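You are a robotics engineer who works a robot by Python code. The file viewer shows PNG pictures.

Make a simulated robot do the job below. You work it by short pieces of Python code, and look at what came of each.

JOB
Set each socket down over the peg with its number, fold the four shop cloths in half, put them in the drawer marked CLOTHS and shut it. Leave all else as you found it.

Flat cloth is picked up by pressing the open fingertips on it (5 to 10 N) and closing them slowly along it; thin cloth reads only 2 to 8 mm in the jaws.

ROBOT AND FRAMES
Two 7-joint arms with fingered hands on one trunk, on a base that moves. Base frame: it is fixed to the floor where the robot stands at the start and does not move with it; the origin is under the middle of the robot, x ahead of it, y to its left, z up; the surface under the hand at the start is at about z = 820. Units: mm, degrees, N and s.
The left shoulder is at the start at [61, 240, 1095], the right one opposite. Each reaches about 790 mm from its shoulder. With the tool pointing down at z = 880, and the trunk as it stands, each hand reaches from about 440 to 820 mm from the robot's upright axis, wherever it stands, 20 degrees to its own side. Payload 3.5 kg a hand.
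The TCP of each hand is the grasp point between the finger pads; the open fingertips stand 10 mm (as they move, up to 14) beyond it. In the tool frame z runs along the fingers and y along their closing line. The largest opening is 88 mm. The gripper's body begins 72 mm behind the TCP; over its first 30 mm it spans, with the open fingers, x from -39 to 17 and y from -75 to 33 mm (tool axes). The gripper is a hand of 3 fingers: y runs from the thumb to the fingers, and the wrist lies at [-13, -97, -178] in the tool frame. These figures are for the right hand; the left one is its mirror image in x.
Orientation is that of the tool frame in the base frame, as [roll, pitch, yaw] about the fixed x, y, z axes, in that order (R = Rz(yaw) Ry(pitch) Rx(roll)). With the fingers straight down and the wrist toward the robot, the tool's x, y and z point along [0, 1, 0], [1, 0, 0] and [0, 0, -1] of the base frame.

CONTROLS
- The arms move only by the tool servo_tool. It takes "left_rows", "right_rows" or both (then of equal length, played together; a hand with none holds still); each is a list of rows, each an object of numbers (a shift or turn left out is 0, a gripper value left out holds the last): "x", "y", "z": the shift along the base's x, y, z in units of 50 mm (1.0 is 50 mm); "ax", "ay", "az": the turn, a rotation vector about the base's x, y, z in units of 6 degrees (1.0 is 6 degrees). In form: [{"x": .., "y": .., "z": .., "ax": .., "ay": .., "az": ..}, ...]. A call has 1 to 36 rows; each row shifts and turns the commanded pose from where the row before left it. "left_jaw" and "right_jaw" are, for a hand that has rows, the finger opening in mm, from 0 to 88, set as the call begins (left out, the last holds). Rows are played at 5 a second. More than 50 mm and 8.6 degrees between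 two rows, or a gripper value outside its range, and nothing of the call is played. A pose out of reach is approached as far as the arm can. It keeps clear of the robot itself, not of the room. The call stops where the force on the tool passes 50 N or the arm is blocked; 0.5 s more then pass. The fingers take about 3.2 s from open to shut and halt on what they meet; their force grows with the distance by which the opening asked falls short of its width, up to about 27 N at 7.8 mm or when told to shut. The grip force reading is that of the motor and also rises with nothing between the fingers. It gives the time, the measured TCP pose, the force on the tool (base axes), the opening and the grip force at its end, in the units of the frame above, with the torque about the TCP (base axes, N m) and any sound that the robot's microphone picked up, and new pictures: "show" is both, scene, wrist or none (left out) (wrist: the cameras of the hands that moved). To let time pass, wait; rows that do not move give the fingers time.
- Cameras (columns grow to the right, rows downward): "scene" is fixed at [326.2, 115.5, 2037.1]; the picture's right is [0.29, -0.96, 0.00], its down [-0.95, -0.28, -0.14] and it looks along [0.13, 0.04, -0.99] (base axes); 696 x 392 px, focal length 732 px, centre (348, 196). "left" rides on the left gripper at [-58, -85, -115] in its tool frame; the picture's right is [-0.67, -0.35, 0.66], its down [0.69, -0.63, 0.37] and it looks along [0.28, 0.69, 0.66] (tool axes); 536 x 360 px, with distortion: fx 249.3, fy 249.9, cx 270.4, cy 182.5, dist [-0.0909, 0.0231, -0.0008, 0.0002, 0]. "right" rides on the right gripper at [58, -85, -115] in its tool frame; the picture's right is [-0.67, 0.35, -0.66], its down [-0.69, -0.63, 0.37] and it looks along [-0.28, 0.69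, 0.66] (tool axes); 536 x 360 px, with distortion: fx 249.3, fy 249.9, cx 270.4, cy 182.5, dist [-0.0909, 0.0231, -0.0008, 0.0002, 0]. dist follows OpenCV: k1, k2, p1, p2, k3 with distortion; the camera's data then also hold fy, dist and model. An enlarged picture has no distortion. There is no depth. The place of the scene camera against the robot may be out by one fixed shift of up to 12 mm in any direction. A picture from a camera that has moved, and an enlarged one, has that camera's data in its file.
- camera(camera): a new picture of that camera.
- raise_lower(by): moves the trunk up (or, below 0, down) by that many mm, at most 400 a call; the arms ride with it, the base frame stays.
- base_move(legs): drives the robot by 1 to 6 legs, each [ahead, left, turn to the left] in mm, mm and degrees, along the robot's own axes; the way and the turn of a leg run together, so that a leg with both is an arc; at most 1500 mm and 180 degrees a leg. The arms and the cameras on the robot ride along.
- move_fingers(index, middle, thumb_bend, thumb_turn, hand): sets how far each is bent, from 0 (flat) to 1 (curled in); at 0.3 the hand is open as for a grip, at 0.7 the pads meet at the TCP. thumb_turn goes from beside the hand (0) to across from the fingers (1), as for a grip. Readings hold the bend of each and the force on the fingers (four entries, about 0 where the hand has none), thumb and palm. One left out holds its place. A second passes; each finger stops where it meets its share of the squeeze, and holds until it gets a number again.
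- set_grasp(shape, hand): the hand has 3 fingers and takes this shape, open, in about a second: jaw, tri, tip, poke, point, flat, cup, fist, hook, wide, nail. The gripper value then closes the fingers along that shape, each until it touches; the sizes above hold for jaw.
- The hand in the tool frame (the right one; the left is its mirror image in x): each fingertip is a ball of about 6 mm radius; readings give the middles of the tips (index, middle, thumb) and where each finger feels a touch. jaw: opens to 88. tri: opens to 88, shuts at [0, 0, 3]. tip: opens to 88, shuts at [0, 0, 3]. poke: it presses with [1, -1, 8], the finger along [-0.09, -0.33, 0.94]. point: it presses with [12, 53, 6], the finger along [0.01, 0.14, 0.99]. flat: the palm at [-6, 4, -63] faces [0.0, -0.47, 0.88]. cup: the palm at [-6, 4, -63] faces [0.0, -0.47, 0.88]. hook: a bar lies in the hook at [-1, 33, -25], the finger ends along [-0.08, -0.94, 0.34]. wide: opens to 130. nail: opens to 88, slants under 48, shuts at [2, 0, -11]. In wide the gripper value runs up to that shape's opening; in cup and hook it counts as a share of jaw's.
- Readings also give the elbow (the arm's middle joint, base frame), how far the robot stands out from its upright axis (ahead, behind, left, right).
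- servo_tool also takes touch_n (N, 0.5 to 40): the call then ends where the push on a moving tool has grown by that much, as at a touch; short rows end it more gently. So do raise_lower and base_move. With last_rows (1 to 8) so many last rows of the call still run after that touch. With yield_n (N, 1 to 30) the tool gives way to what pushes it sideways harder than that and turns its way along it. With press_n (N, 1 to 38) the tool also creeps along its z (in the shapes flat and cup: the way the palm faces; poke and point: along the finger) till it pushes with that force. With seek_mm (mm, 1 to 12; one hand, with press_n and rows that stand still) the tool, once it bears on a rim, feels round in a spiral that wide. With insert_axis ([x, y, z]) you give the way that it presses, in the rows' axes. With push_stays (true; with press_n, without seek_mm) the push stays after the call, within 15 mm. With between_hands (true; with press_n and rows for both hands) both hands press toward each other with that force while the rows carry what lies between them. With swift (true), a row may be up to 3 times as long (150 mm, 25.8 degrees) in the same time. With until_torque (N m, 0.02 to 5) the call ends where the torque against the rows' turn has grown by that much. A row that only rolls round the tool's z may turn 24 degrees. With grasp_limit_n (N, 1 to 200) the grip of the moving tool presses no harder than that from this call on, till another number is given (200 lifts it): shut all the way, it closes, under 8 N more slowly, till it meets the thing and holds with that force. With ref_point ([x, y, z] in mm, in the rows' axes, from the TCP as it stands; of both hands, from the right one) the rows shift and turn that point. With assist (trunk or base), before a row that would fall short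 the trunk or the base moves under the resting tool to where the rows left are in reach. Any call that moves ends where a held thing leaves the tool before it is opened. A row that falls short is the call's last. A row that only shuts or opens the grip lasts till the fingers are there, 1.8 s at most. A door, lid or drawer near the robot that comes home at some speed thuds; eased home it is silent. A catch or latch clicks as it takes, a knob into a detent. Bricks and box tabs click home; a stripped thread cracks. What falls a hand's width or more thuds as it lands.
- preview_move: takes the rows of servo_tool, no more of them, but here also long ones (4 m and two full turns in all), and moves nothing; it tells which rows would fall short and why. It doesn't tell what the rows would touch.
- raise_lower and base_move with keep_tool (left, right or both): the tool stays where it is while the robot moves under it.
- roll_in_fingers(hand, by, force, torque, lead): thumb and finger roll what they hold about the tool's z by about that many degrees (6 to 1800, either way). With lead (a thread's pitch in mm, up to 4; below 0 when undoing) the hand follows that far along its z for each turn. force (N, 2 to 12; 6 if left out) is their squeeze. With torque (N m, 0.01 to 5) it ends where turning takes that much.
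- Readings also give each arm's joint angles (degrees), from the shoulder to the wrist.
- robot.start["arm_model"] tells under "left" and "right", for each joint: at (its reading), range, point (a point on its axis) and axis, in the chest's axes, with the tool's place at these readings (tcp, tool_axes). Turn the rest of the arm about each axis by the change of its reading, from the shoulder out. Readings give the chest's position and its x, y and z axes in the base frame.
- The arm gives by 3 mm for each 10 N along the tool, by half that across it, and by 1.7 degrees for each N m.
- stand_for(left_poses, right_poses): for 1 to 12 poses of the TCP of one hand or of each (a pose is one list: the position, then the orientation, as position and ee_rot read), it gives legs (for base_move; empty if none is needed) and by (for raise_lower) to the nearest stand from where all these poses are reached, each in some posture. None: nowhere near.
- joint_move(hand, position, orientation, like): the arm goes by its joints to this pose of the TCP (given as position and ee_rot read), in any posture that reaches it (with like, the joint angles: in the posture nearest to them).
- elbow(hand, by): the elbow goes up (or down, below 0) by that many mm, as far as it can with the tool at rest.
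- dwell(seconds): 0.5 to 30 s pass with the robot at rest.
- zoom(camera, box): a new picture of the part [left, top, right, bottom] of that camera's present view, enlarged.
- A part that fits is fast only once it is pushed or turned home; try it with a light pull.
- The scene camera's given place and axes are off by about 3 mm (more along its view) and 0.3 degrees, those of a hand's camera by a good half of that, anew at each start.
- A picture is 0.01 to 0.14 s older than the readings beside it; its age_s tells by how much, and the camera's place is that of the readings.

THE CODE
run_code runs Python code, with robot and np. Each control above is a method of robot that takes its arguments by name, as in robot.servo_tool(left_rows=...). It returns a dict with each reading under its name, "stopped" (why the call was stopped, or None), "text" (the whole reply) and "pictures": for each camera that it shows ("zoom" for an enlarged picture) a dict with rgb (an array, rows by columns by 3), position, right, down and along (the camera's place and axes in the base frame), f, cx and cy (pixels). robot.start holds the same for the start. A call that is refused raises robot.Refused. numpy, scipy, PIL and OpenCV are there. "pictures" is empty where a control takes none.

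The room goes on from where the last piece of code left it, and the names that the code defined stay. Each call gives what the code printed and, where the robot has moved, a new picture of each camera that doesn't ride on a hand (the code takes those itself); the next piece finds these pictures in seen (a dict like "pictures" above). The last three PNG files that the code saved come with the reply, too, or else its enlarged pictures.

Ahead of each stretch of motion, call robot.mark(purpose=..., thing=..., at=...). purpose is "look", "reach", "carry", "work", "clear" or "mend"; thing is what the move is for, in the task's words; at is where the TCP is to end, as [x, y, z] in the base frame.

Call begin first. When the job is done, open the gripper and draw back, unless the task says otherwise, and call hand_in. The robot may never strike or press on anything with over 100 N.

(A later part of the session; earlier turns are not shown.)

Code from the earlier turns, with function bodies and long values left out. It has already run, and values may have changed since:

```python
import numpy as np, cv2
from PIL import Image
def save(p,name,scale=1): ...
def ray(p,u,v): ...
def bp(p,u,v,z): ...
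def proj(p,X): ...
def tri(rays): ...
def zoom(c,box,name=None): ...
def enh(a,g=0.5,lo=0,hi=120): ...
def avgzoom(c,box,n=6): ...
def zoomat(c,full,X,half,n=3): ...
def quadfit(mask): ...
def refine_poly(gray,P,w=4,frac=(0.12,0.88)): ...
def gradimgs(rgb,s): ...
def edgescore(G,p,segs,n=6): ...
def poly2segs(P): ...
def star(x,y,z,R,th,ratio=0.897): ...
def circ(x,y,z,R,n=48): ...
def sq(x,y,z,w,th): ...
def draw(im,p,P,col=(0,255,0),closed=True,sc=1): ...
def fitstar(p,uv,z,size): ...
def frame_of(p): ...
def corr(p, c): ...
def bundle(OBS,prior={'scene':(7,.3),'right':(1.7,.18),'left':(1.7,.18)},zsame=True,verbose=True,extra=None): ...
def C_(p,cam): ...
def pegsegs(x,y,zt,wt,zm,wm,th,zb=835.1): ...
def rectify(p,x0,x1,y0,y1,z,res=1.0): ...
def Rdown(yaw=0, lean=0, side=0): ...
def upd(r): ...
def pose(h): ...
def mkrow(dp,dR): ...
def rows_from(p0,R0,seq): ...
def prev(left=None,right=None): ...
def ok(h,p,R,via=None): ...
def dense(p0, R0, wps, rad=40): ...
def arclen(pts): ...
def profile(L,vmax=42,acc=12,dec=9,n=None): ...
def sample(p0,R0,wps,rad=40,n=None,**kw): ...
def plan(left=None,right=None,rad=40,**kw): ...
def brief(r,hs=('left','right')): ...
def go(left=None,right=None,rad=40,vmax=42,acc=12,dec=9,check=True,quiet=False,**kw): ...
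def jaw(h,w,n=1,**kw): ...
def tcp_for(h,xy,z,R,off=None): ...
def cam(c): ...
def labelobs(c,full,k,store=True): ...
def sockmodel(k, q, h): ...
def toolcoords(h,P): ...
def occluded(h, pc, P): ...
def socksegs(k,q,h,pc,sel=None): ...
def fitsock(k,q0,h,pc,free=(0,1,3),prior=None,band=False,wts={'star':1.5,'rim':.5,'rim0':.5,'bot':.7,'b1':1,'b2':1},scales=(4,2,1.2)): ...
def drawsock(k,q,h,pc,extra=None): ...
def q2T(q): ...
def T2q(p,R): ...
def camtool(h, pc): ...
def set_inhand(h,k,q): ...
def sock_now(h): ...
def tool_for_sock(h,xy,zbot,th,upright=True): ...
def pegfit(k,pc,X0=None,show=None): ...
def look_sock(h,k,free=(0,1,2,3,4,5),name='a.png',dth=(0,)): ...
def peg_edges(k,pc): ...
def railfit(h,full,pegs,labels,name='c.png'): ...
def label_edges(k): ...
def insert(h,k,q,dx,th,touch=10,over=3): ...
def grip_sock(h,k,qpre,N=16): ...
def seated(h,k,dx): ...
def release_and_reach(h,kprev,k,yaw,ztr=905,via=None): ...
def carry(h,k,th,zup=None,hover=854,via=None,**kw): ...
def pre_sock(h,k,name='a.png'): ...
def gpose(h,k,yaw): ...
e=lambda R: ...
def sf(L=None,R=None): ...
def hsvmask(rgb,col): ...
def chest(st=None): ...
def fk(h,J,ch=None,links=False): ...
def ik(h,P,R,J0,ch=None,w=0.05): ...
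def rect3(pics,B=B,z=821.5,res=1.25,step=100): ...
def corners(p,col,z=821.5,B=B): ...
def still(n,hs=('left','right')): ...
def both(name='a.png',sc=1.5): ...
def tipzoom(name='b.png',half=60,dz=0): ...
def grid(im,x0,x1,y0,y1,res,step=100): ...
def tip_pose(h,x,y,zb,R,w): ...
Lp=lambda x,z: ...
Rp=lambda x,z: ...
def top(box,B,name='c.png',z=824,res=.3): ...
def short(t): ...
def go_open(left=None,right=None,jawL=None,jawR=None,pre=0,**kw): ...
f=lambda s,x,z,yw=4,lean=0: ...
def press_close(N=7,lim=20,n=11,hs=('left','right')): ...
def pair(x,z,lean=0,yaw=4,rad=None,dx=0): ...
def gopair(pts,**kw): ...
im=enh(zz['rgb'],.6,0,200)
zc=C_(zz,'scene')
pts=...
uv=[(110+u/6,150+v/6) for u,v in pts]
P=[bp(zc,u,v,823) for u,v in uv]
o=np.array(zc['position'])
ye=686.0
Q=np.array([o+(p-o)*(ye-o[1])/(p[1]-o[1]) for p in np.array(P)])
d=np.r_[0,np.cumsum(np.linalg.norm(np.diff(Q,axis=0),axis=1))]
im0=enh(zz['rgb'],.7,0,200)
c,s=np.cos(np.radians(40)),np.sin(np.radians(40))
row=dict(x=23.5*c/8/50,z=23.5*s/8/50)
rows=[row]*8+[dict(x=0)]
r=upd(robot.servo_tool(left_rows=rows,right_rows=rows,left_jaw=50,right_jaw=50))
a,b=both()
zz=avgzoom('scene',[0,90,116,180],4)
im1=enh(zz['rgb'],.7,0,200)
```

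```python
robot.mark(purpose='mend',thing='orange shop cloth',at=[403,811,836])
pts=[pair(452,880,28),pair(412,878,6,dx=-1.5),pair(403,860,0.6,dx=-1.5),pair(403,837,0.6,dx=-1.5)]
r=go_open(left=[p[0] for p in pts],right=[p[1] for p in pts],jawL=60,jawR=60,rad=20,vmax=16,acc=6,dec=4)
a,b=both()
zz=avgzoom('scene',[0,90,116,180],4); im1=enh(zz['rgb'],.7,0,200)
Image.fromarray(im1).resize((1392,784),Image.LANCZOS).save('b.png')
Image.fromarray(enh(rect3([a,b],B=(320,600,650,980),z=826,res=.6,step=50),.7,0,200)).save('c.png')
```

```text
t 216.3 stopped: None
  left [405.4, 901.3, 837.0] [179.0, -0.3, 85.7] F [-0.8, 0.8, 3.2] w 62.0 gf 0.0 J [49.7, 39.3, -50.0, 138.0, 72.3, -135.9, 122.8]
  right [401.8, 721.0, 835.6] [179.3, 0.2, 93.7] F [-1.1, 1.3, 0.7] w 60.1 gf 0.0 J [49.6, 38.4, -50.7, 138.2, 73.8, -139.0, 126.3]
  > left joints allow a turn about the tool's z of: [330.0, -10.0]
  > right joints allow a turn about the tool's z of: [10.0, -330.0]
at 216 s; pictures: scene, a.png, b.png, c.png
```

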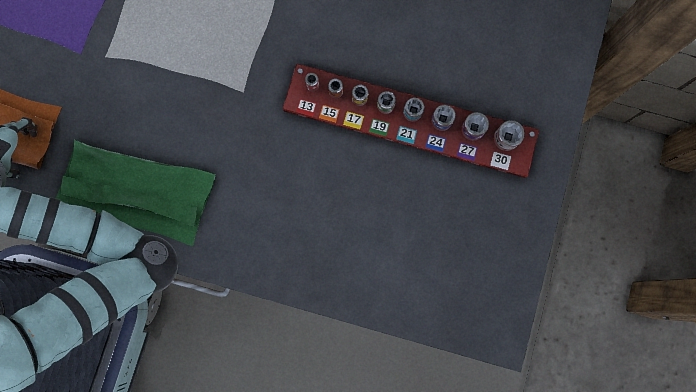

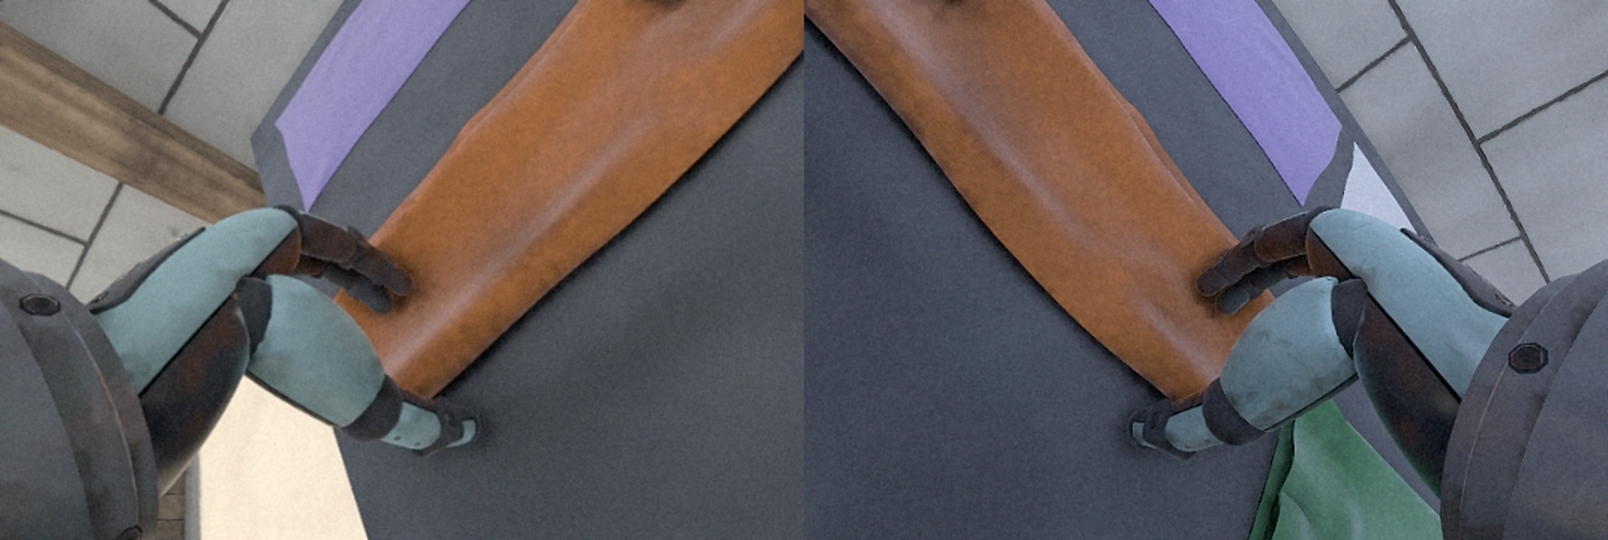

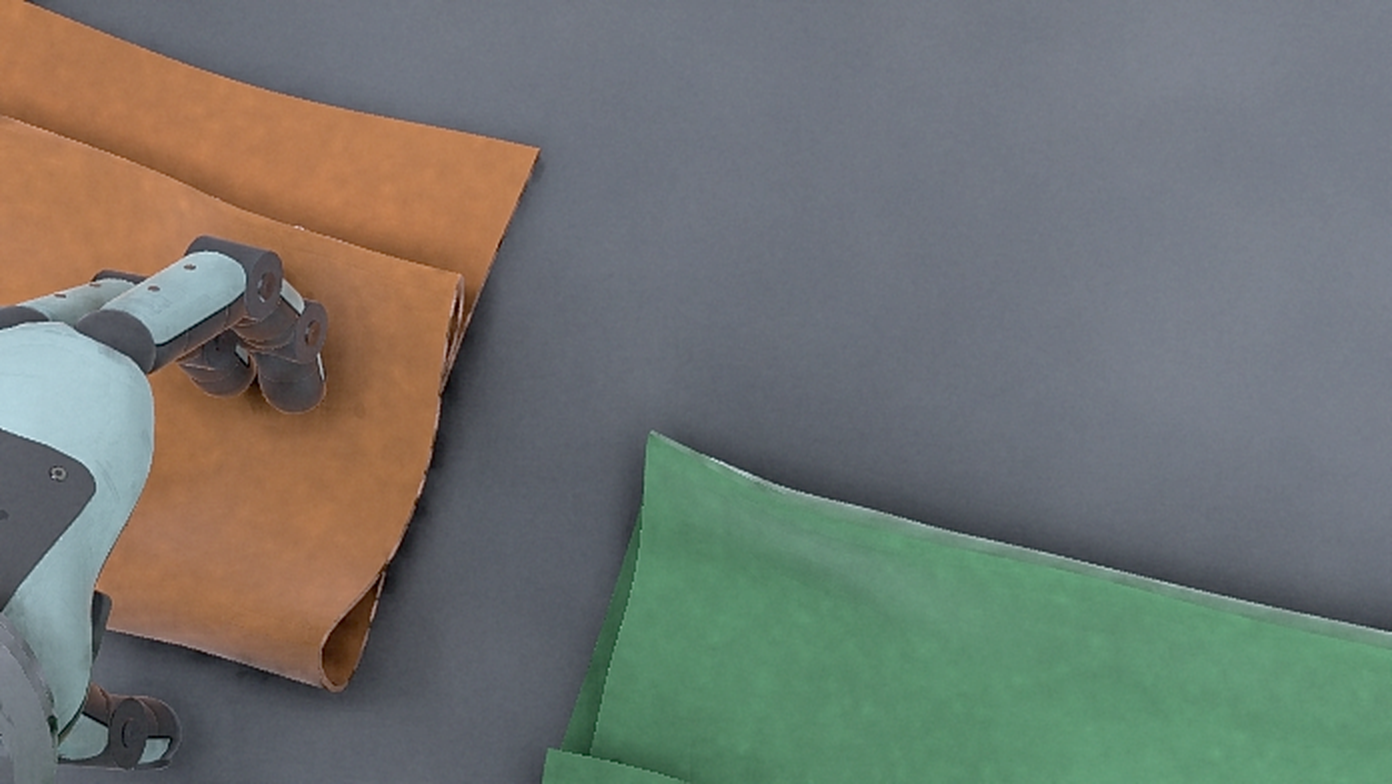

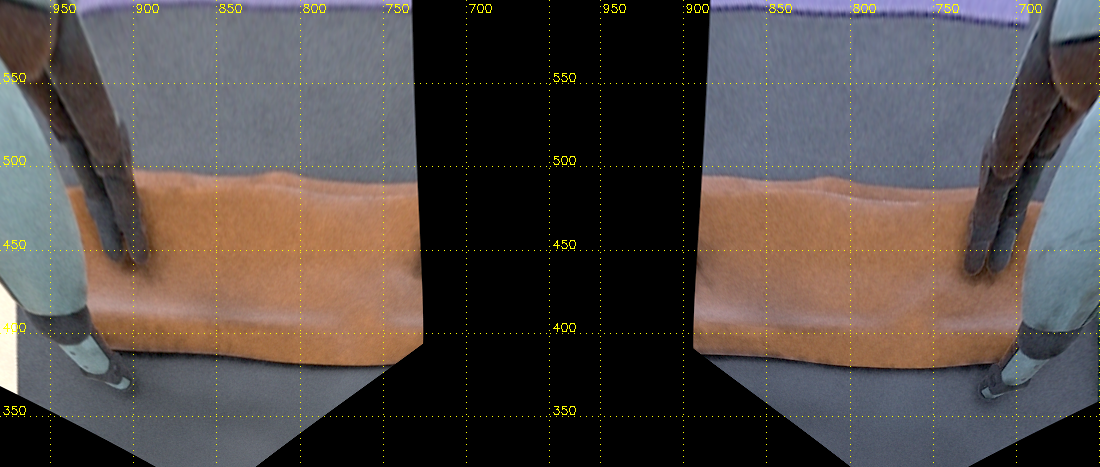

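```python
rows=[dict(z=3/50)]+[dict(x=0)]*11
r=upd(robot.servo_tool(left_rows=rows,right_rows=rows,left_jaw=0,right_jaw=0,grasp_limit_n=14)); brief(r)
a,b=both()
zz=avgzoom('scene',[0,90,116,180],4); im1=enh(zz['rgb'],.7,0,200)
Image.fromarray(im1).resize((1392,784),Image.LANCZOS).save('b.png')
```

```text
t 219.1 stopped: None
  left [405.5, 901.3, 839.3] [179.0, -0.3, 85.7] F [-0.1, 0.3, 2.3] w 0.0 gf 13.7 J [50.0, 39.3, -49.8, 138.1, 73.2, -136.5, 123.3]
  right [402.0, 720.7, 838.0] [179.3, 0.2, 93.7] F [-0.4, 1.3, -0.3] w 0.0 gf 7.4 J [49.9, 38.5, -50.4, 138.4, 74.7, -139.5, 126.8]
  > left joints allow a turn about the tool's z of: [330.0, -10.0]
  > right joints allow a turn about the tool's z of: [0.0, -330.0]
at 220 s; pictures: scene, a.png, b.png
```

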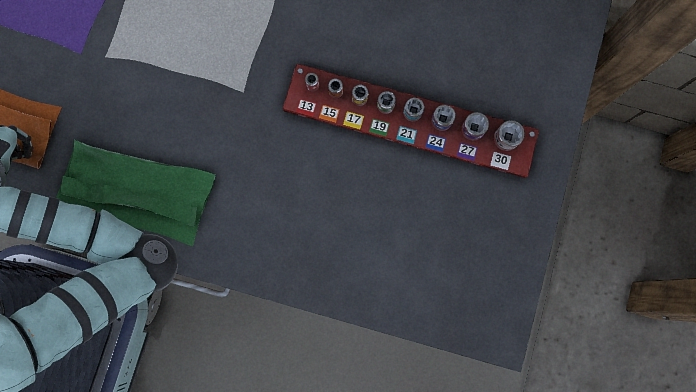

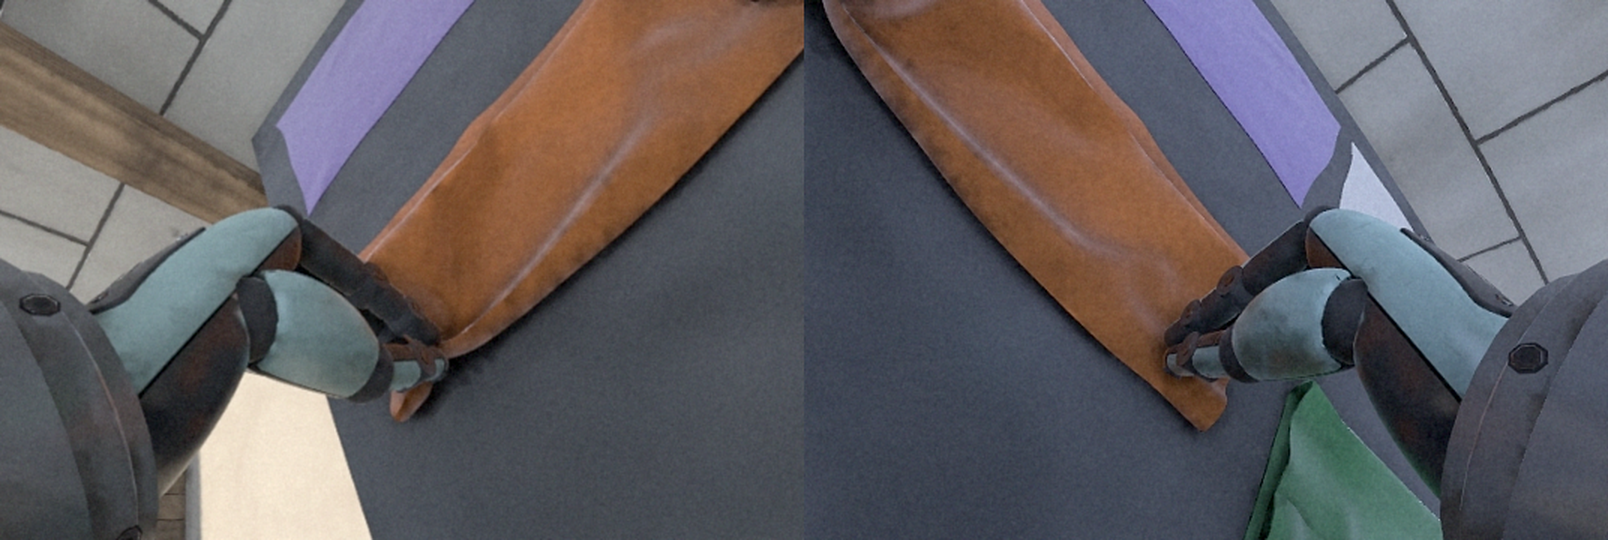

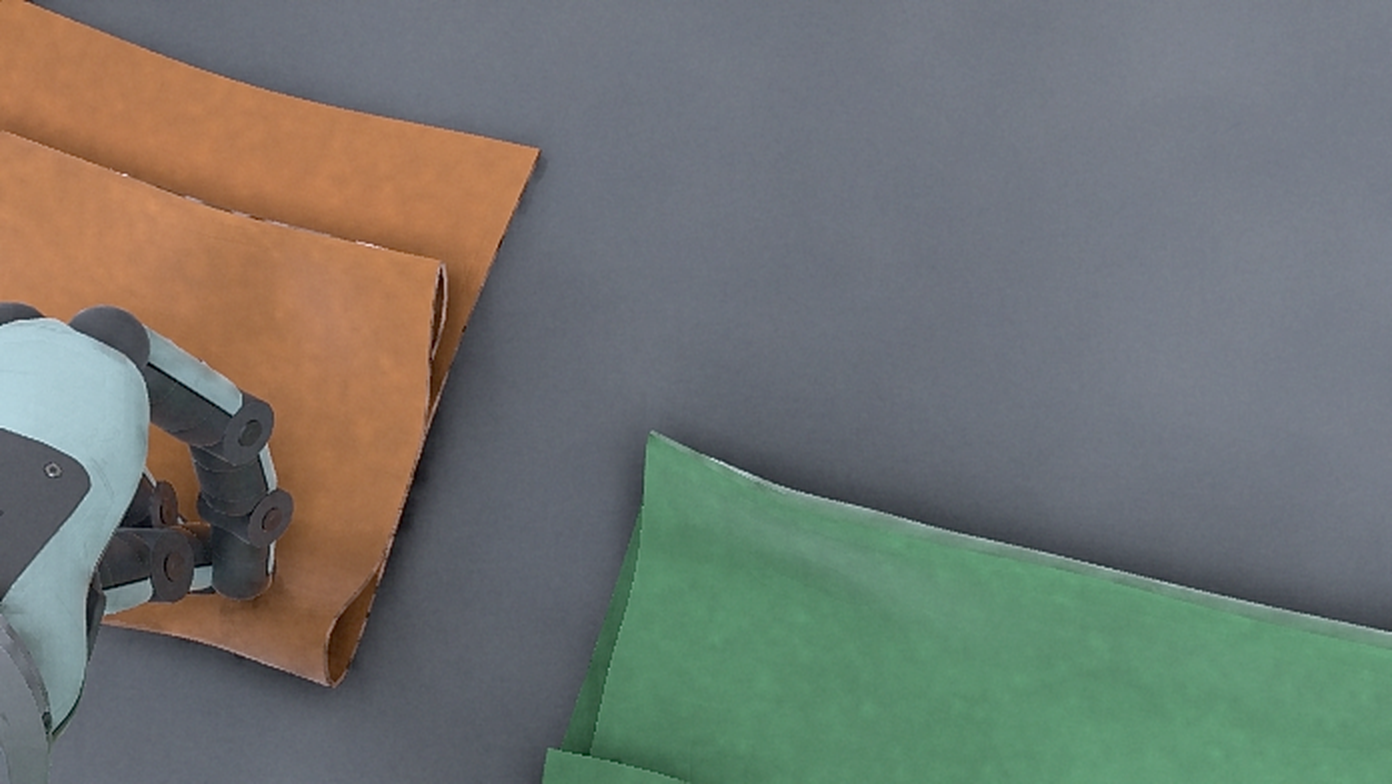

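```python
print([k for k in r.keys()])
print([l for l in r['text'].split('\n') if 'tip' in l or 'touch' in l])
for lean,x in((6,388),(3,388),(6,395),(10,390)):
    pts=[pair(398,856,lean),pair(x,850,lean),pair(x,835,lean)]
    print(lean,x,robot.preview_move(**plan([p[0] for p in pts],[p[1] for p in pts],10))['text'][:300])
```

```text
['stopped', 'text', 'time', 'left_position', 'left_ee_rot', 'left_contact_force', 'left_mean force', 'left_wrist_torque', 'left_grip_width', 'left_finger_force', 'left_shape', 'left_bend', 'left_finger forces', 'left_fingertips', 'left_joint angles', 'left_elbow', 'right_position', 'right_ee_rot', 'right_contact_force', 'right_mean force', 'right_wrist_torque', 'right_grip_width', 'right_finger_force', 'right_shape', 'right_bend', 'right_finger forces', 'right_fingertips', 'right_joint angles', 'right_elbow', "left joints allow a turn about the tool's z of", "right joints allow a turn about the tool's z of", 'trunk travel left (down, up)', 'robot x, y, heading', 'stands out', 'chest position', 'chest axes', 'pictures']
['left_fingertips: [[-5.0, 2.0, 3.2], [8.6, 0.0, 3.2], [-0.5, -9.0, 3.6]]', 'right_fingertips: [[6.4, 1.2, 3.3], [-9.5, -1.2, 4.8], [0.9, -7.1, 3.9]]']
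6 388 every row is in reach
left fingertips at the last pose, as now bent (base frame): [[388.0, 896.0, 832.0], [388.0, 911.0, 831.0], [380.0, 902.0, 832.0]]
right fingertips at the last pose, as now bent (base frame): [[387.0, 727.0, 832.0], [387.0, 711.0, 831.0], [387.0, 719.0, 831.0]]
3 388 every row is in reach
left fingertips at the last pose, as now bent (base frame): [[388.0, 896.0, 832.0], [387.0, 911.0, 831.0], [380.0, 902.0, 832.0]]
right fingertips at the last pose, as now bent (base frame): [[387.0, 727.0, 832.0], [387.0, 711.0, 831.0], [387.0, 719.0, 831.0]]
6 395 every row is in reach
left fingertips at the last pose, as now bent (base frame): [[395.0, 896.0, 832.0], [395.0, 911.0, 831.0], [387.0, 902.0, 831.0]]
right fingertips at the last pose, as now bent (base frame): [[394.0, 727.0, 832.0], [394.0, 711.0, 831.0], [394.0, 719.0, 831.0]]
10 390 every row is in reach
left fingertips at the last pose, as now bent (base frame): [[391.0, 896.0, 832.0], [390.0, 910.0, 831.0], [382.0, 902.0, 831.0]]
right fingertips at the last pose, as now bent (base frame): [[389.0, 727.0, 832.0], [389.0, 711.0, 831.0], [390.0, 719.0, 831.0]]
at 220 s; pictures: scene
```

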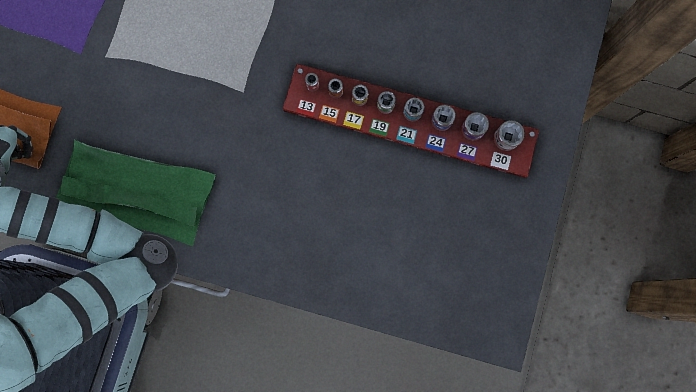

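```python
robot.mark(purpose='mend',thing='orange shop cloth',at=[391,811,833])
pts=[pair(402,853,2,dx=-2),pair(391,858,5,dx=-2),pair(391,846,5,dx=-2)]
r=go_open(left=[p[0] for p in pts],right=[p[1] for p in pts],jawL=50,jawR=50,rad=8,vmax=5,acc=4,dec=3)
print(r['left_fingertips'],r['right_fingertips'])
a,b=both()
zz=avgzoom('scene',[0,90,116,180],4); im1=enh(zz['rgb'],.7,0,200)
Image.fromarray(im1).resize((1392,784),Image.LANCZOS).save('b.png')
Image.fromarray(enh(rect3([a,b],B=(320,600,650,980),z=830,res=.6,step=50),.7,0,200)).save('c.png')
```

```text
t 221.8 stopped: None
  left [393.0, 901.5, 846.5] [175.4, 0.0, 86.1] F [-0.8, -0.1, 1.9] w 50.5 gf 0.1 J [49.4, 39.4, -52.1, 142.4, 71.2, -140.7, 128.3]
  right [388.7, 720.7, 845.5] [175.6, 0.2, 94.2] F [-0.8, 1.2, 1.2] w 48.2 gf 0.0 J [49.5, 38.7, -52.9, 142.8, 72.6, -143.4, 131.0]
  > left joints allow a turn about the tool's z of: [330.0, 0.0]
  > right joints allow a turn about the tool's z of: [0.0, -340.0]
[[-5.8, 30.4, 3.3], [8.5, 31.2, 4.3], [0.7, -31.7, 3.1]] [[5.7, 30.9, 3.1], [-10.2, 31.3, 2.9], [0.3, -32.5, 3.2]]
at 222 s; pictures: scene, a.png, b.png, c.png
```

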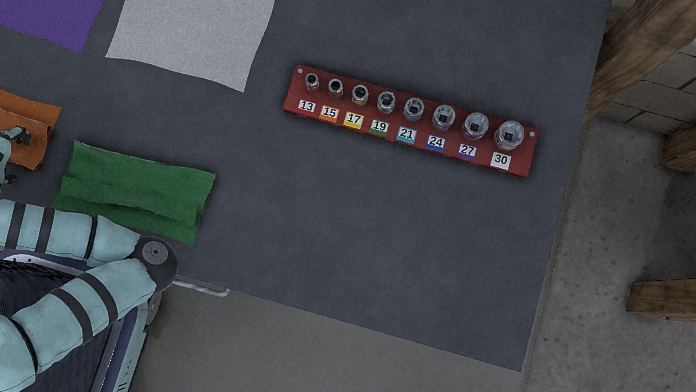

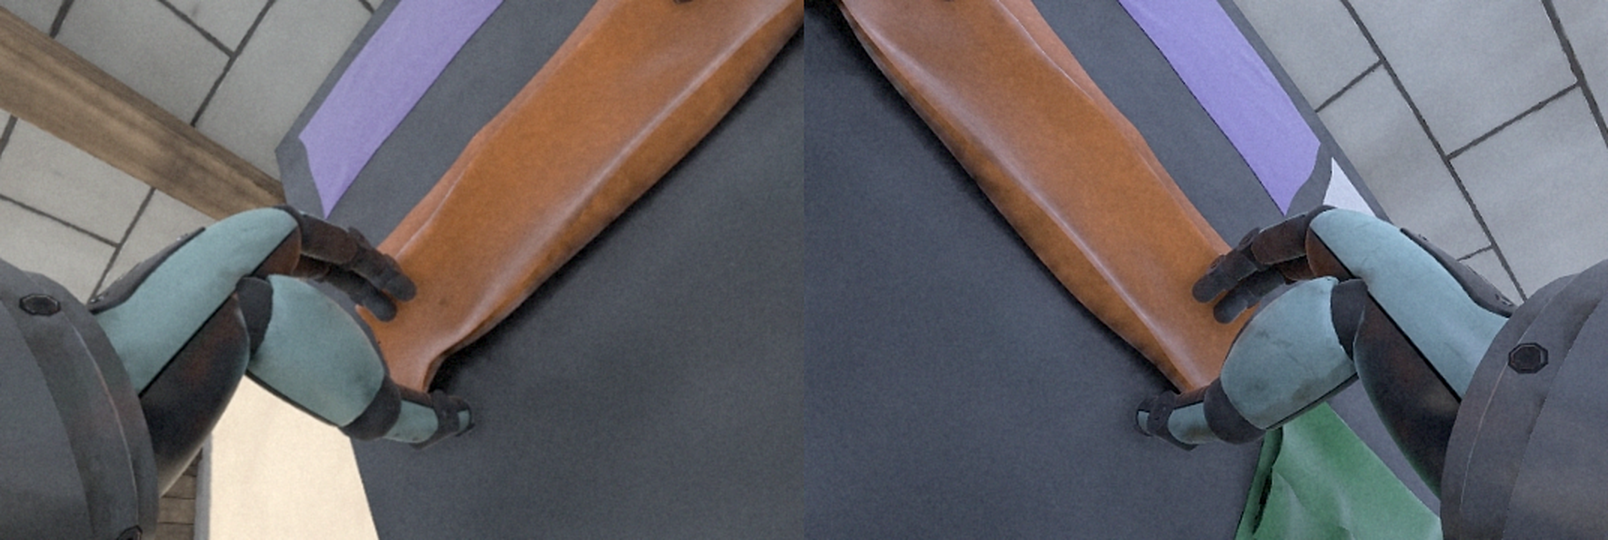

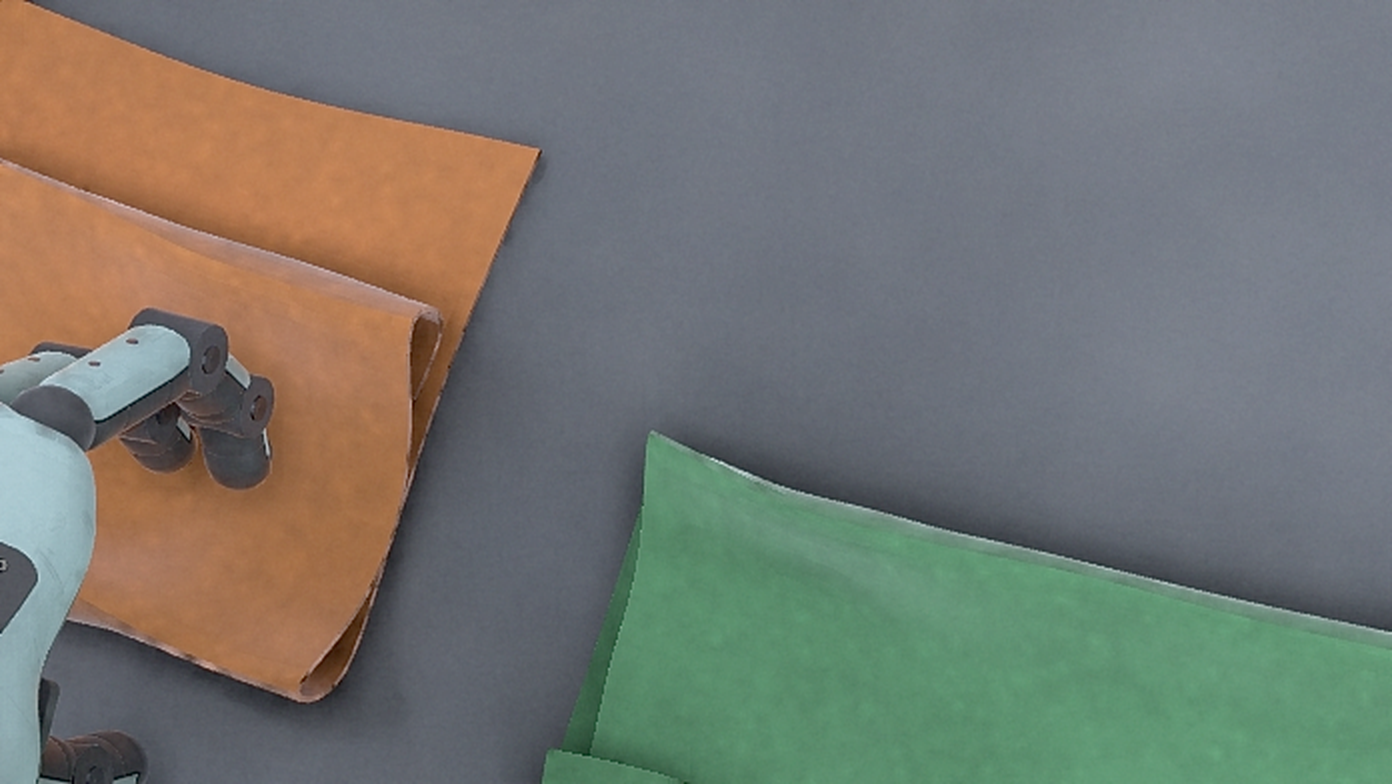

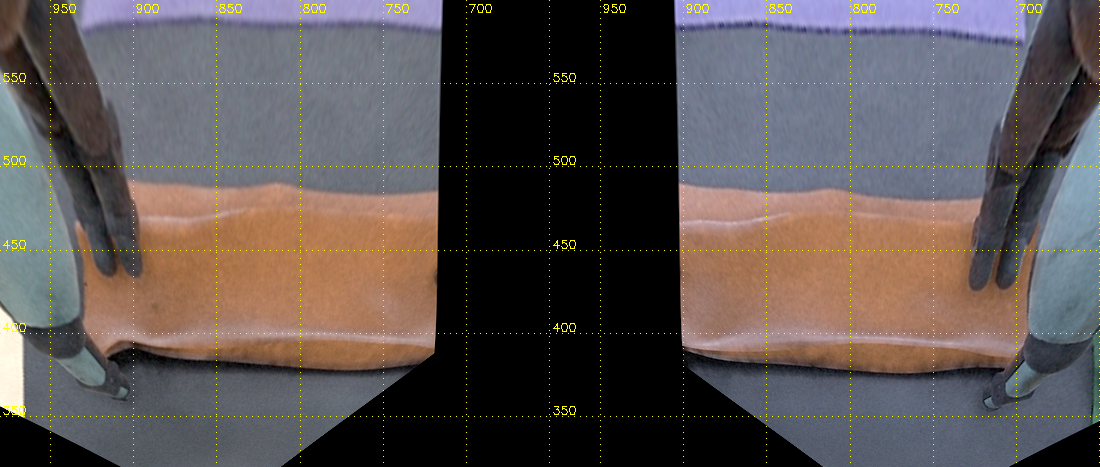

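```python
r=gopair([pair(391,833,5,dx=-2)],vmax=6,acc=4,dec=3,quiet=True); print(r['left_position'],r['right_position'],r['left_contact_force'],r['right_contact_force'])
rows=[dict(x=11/8/50,z=1/8/50)]*8+[dict(x=0)]*3
r=upd(robot.servo_tool(left_rows=rows,right_rows=rows,left_jaw=0,right_jaw=0,grasp_limit_n=14)); brief(r)
print(r['left_fingertips'],r['right_fingertips'])
a,b=both()
zz=avgzoom('scene',[0,90,116,180],4); im1=enh(zz['rgb'],.7,0,200)
Image.fromarray(im1).resize((1392,784),Image.LANCZOS).save('b.png')
```

```text
[392.4, 900.7, 833.6] [389.0, 721.3, 832.9] [-1.4, -0.1, 1.7] [-1.4, 1.0, 2.9]
t 225.8 stopped: None
  left [403.5, 901.1, 835.3] [174.7, 0.3, 86.1] F [-0.1, -1.6, 5.2] w 0.0 gf 14.5 J [48.7, 40.4, -53.2, 139.9, 64.2, -133.2, 122.8]
  right [399.9, 721.6, 833.1] [174.7, 0.0, 94.2] F [-3.3, 1.1, 1.8] w 0.0 gf 13.8 J [48.8, 39.8, -54.4, 140.3, 64.4, -134.9, 124.8]
  > left joints allow a turn about the tool's z of: [330.0, -10.0]
  > right joints allow a turn about the tool's z of: [10.0, -330.0]
[[-6.1, 0.9, 2.6], [7.5, 0.0, 4.0], [-1.0, -10.5, 3.2]] [[4.9, 2.0, 3.3], [-11.0, 0.2, 4.3], [-1.3, -8.3, 3.1]]
at 227 s; pictures: scene, a.png, b.png
```

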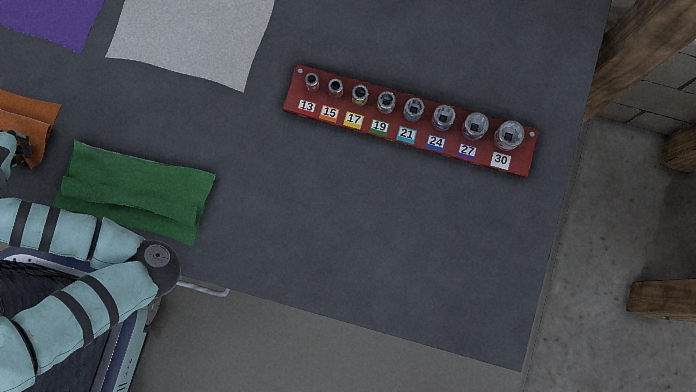

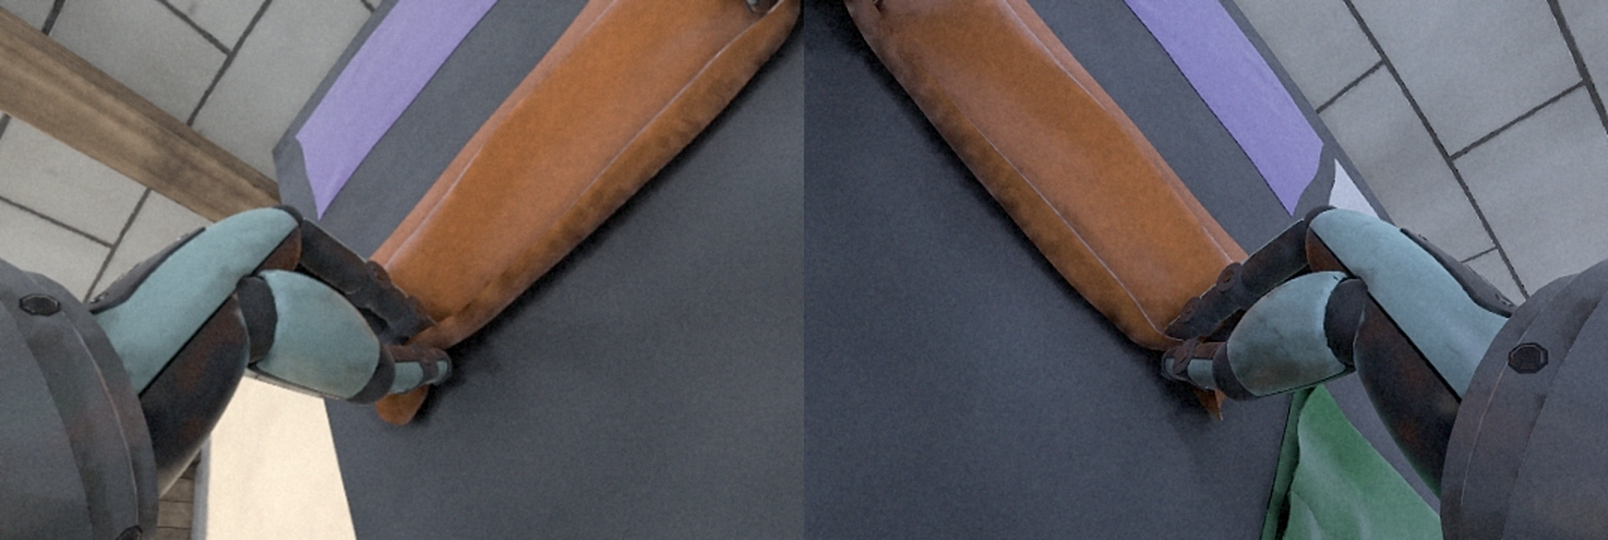

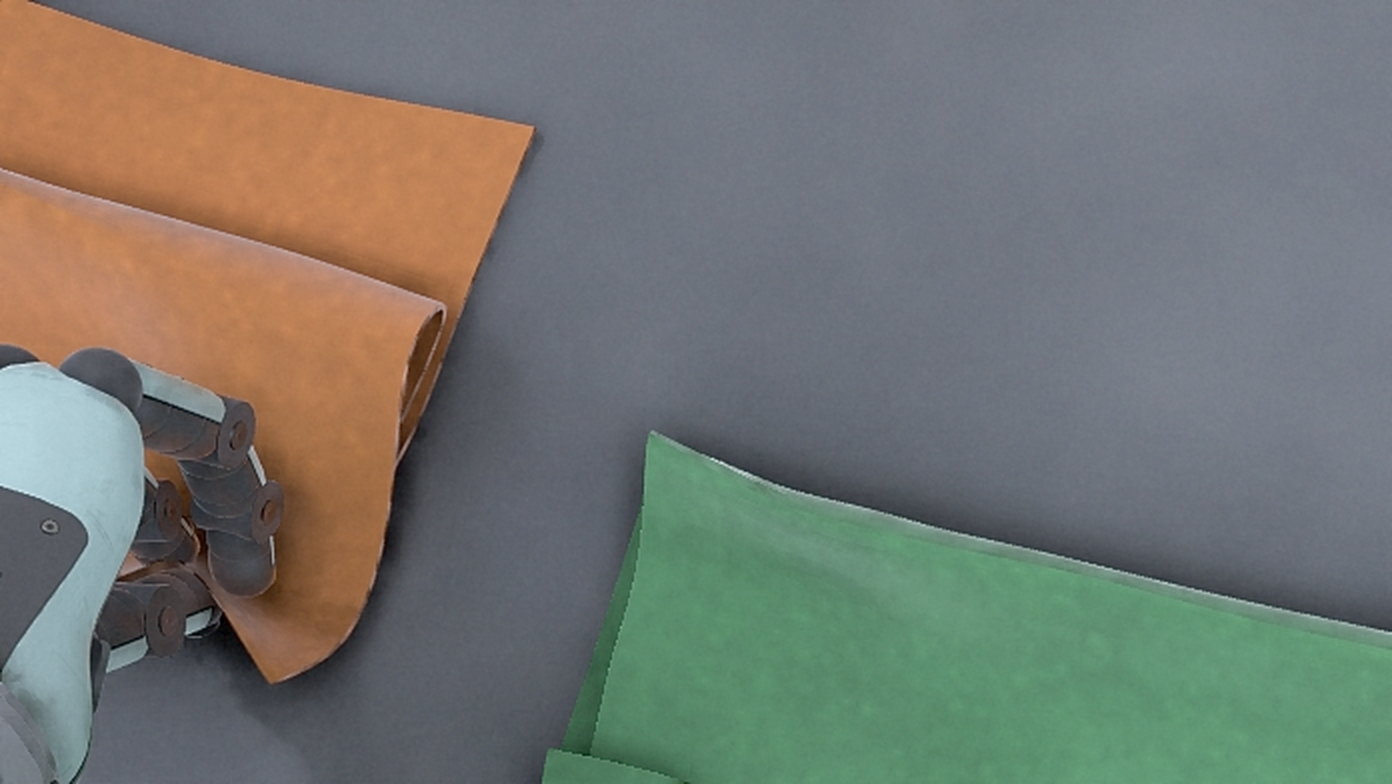

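```python
robot.mark(purpose='mend',thing='orange shop cloth',at=[410,811,985])
r=gopair([pair(404,870,3,dx=-1.5)],vmax=10,acc=4,dec=4)
print(r['left_fingertips'],r['right_fingertips'])
a,b=both()
zz=avgzoom('scene',[0,90,116,180],4); im1=enh(zz['rgb'],.7,0,200)
Image.fromarray(im1).resize((1392,784),Image.LANCZOS).save('b.png')
```

```text
t 228.2 stopped: None
  left [406.0, 900.6, 868.6] [177.0, 0.0, 86.1] F [-0.1, -0.5, -0.2] w 0.0 gf 14.2 J [54.2, 39.8, -48.7, 140.7, 81.3, -143.5, 130.9]
  right [403.3, 721.2, 869.2] [177.0, -0.1, 93.9] F [-0.7, 0.1, 0.5] w 0.0 gf 14.2 J [54.6, 39.5, -49.4, 141.2, 83.0, -145.9, 134.1]
  > left joints allow a turn about the tool's z of: [330.0, 0.0]
  > right joints allow a turn about the tool's z of: [0.0, -330.0]
[[-4.0, -1.4, 3.0], [7.0, -0.9, 3.8], [-0.8, -10.7, 4.4]] [[7.0, 0.9, 3.0], [-8.8, 0.0, 3.3], [0.3, -7.6, 3.1]]
at 228 s; pictures: scene, a.png, b.png
```

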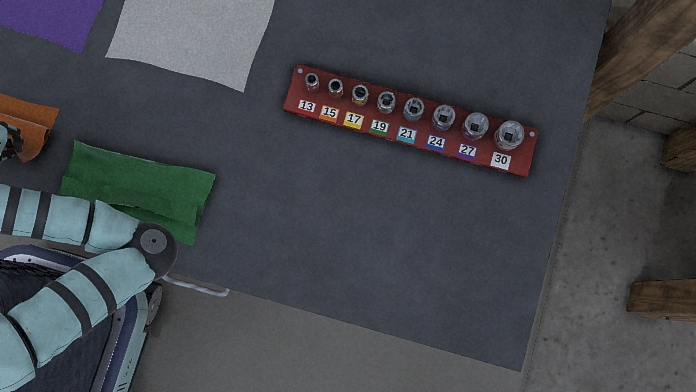

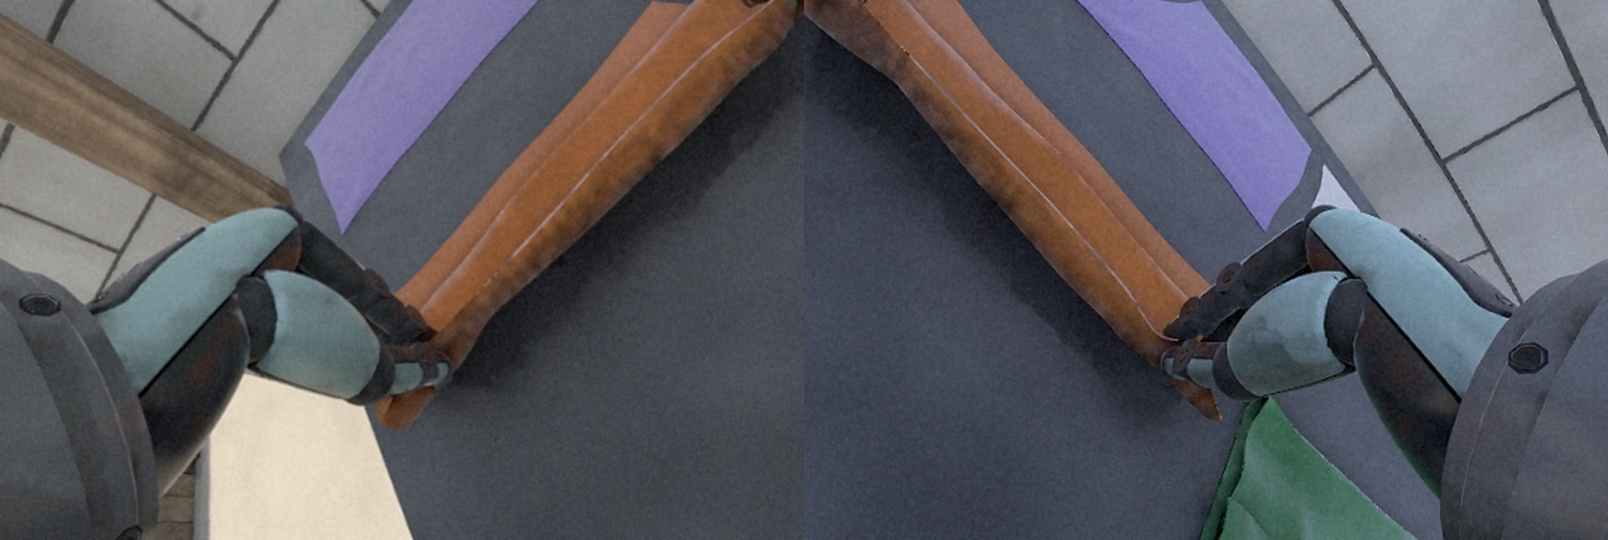

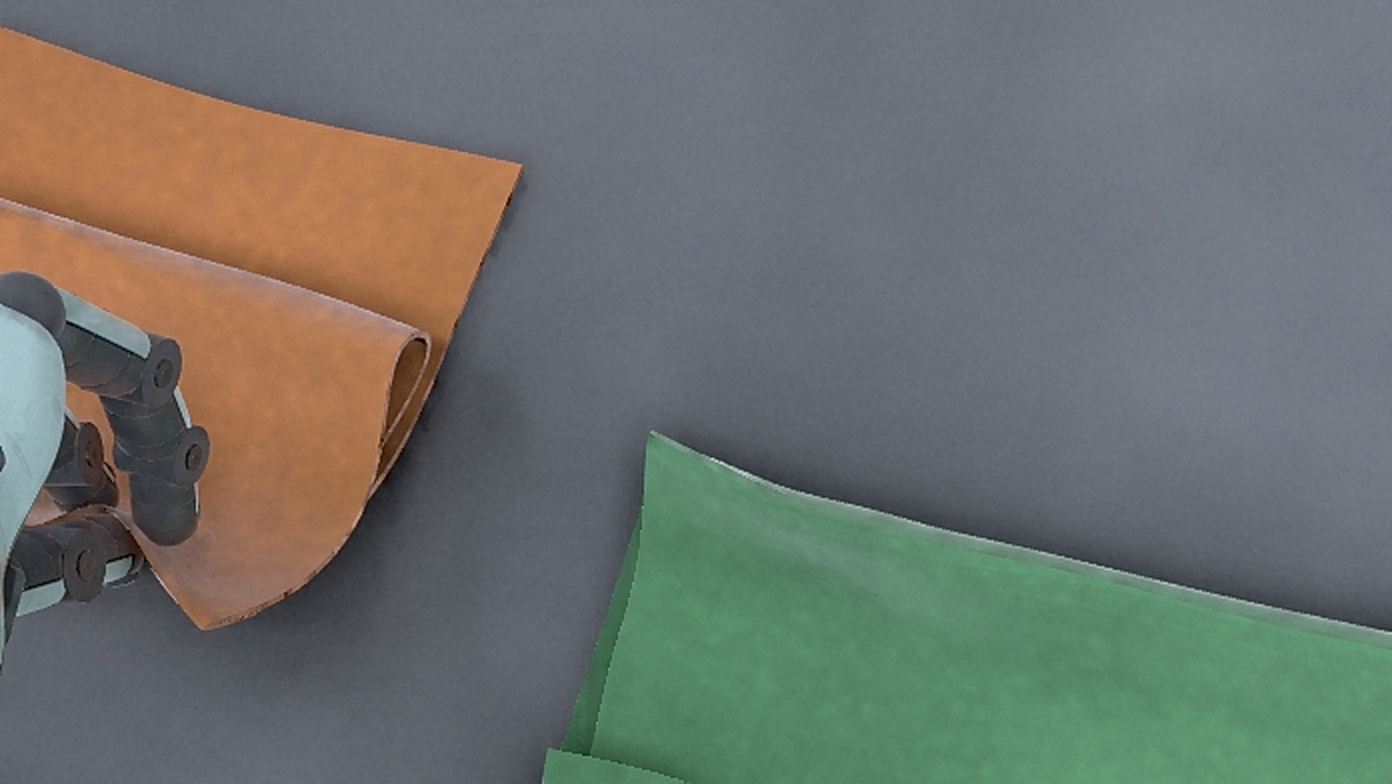

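```python
r=gopair([pair(425,930,0,dx=-1),pair(440,985,0,dx=0)],vmax=18,acc=6,dec=6)
a,b=both()
zz=avgzoom('scene',[0,90,116,180],4); im1=enh(zz['rgb'],.7,0,200)
Image.fromarray(im1).resize((1392,784),Image.LANCZOS).save('b.png')
```

```text
t 230.6 stopped: None
  left [439.7, 900.9, 985.2] [179.9, -0.1, 86.0] F [0.1, 0.0, -0.2] w 0.0 gf 14.0 J [81.7, 50.2, -45.8, 133.4, 110.7, -137.9, 134.7]
  right [440.2, 721.2, 984.0] [179.9, -0.1, 93.8] F [-0.6, 1.5, -0.2] w 0.0 gf 14.0 J [81.0, 49.2, -45.1, 133.4, 111.7, -140.2, 136.9]
  > left joints allow a turn about the tool's z of: [130.0, -90.0]
  > right joints allow a turn about the tool's z of: [90.0, -130.0]
at 232 s; pictures: scene, a.png, b.png
```

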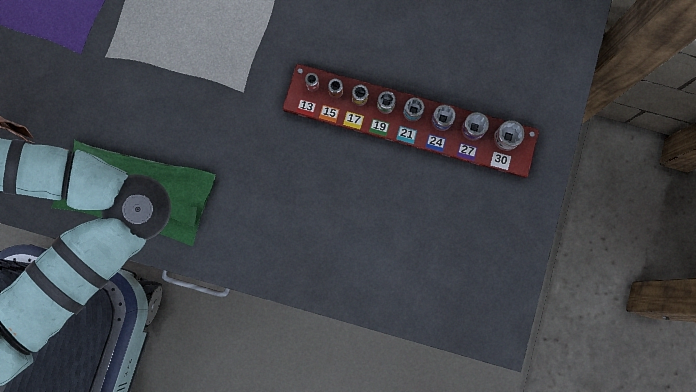

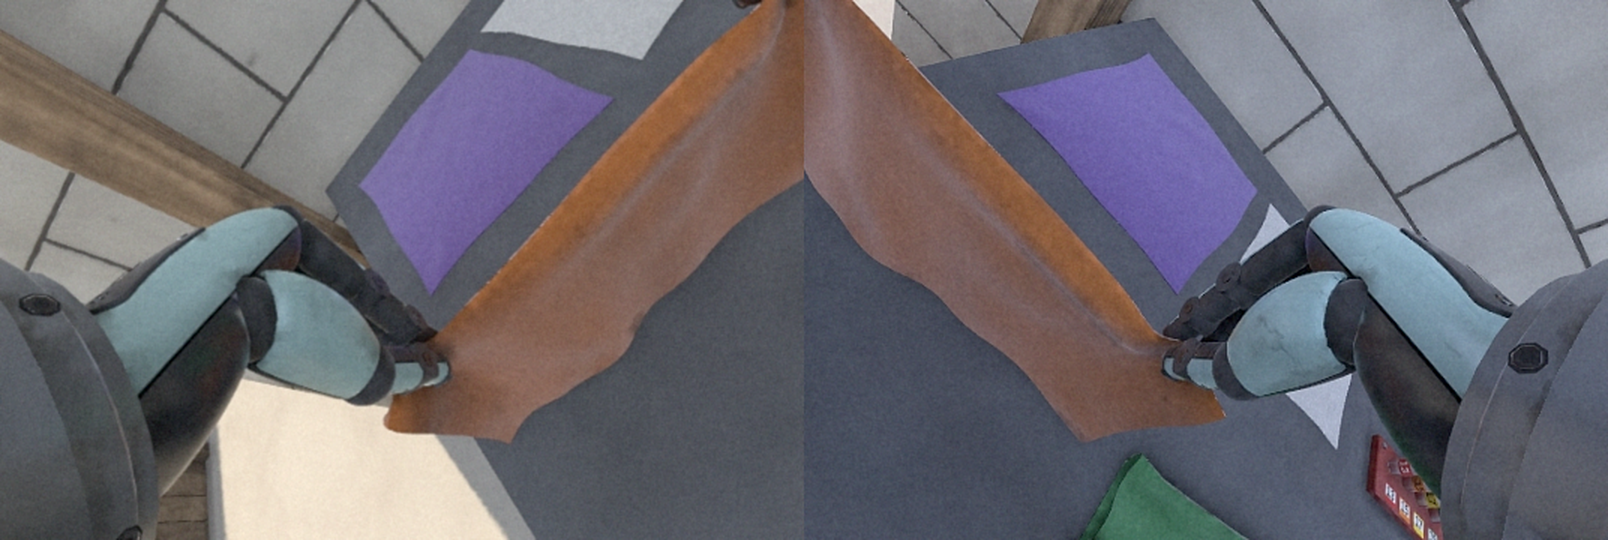

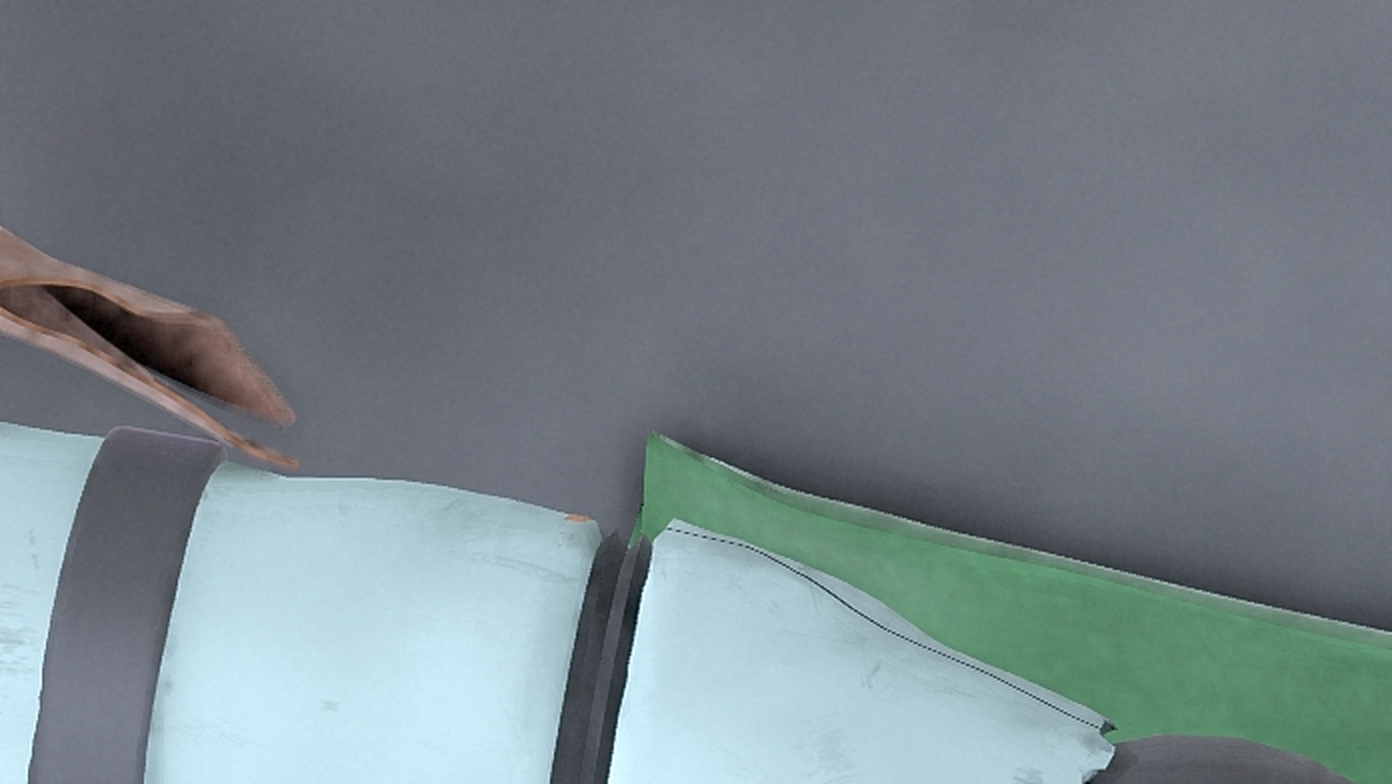

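```python
zz=avgzoom('scene',[0,90,116,180],2); zc=C_(zz,'scene')
for u,v in((297,420),(297,465)):
    o,d=ray(zc,u/2,v/2); print(o+d*(688-o[1])/d[1])
Image.fromarray(enh(zz['rgb'],.7,0,200)).save('c.png')
robot.mark(purpose='work',thing='orange shop cloth',at=[390,811,842])
pts=[pair(505,975,0),pair(505,955,0),pair(462,922,2),pair(392,846,5,dx=-1),pair(390,842,5,dx=-1)]
print(robot.preview_move(**plan([p[0] for p in pts],[p[1] for p in pts],14,vmax=15,acc=5,dec=4))['text'][:200])
```

```text
[429.36970597 688.         877.17439737]
[421.76326291 688.         871.08536655]
every row is in reach
left fingertips at the last pose, as now bent (base frame): [[390.0, 897.0, 839.0], [391.0, 908.0, 837.0], [380.0, 901.0, 837.0]]
right fingertips at the last pose, as now bent (
at 232 s; pictures: scene, c.png
```

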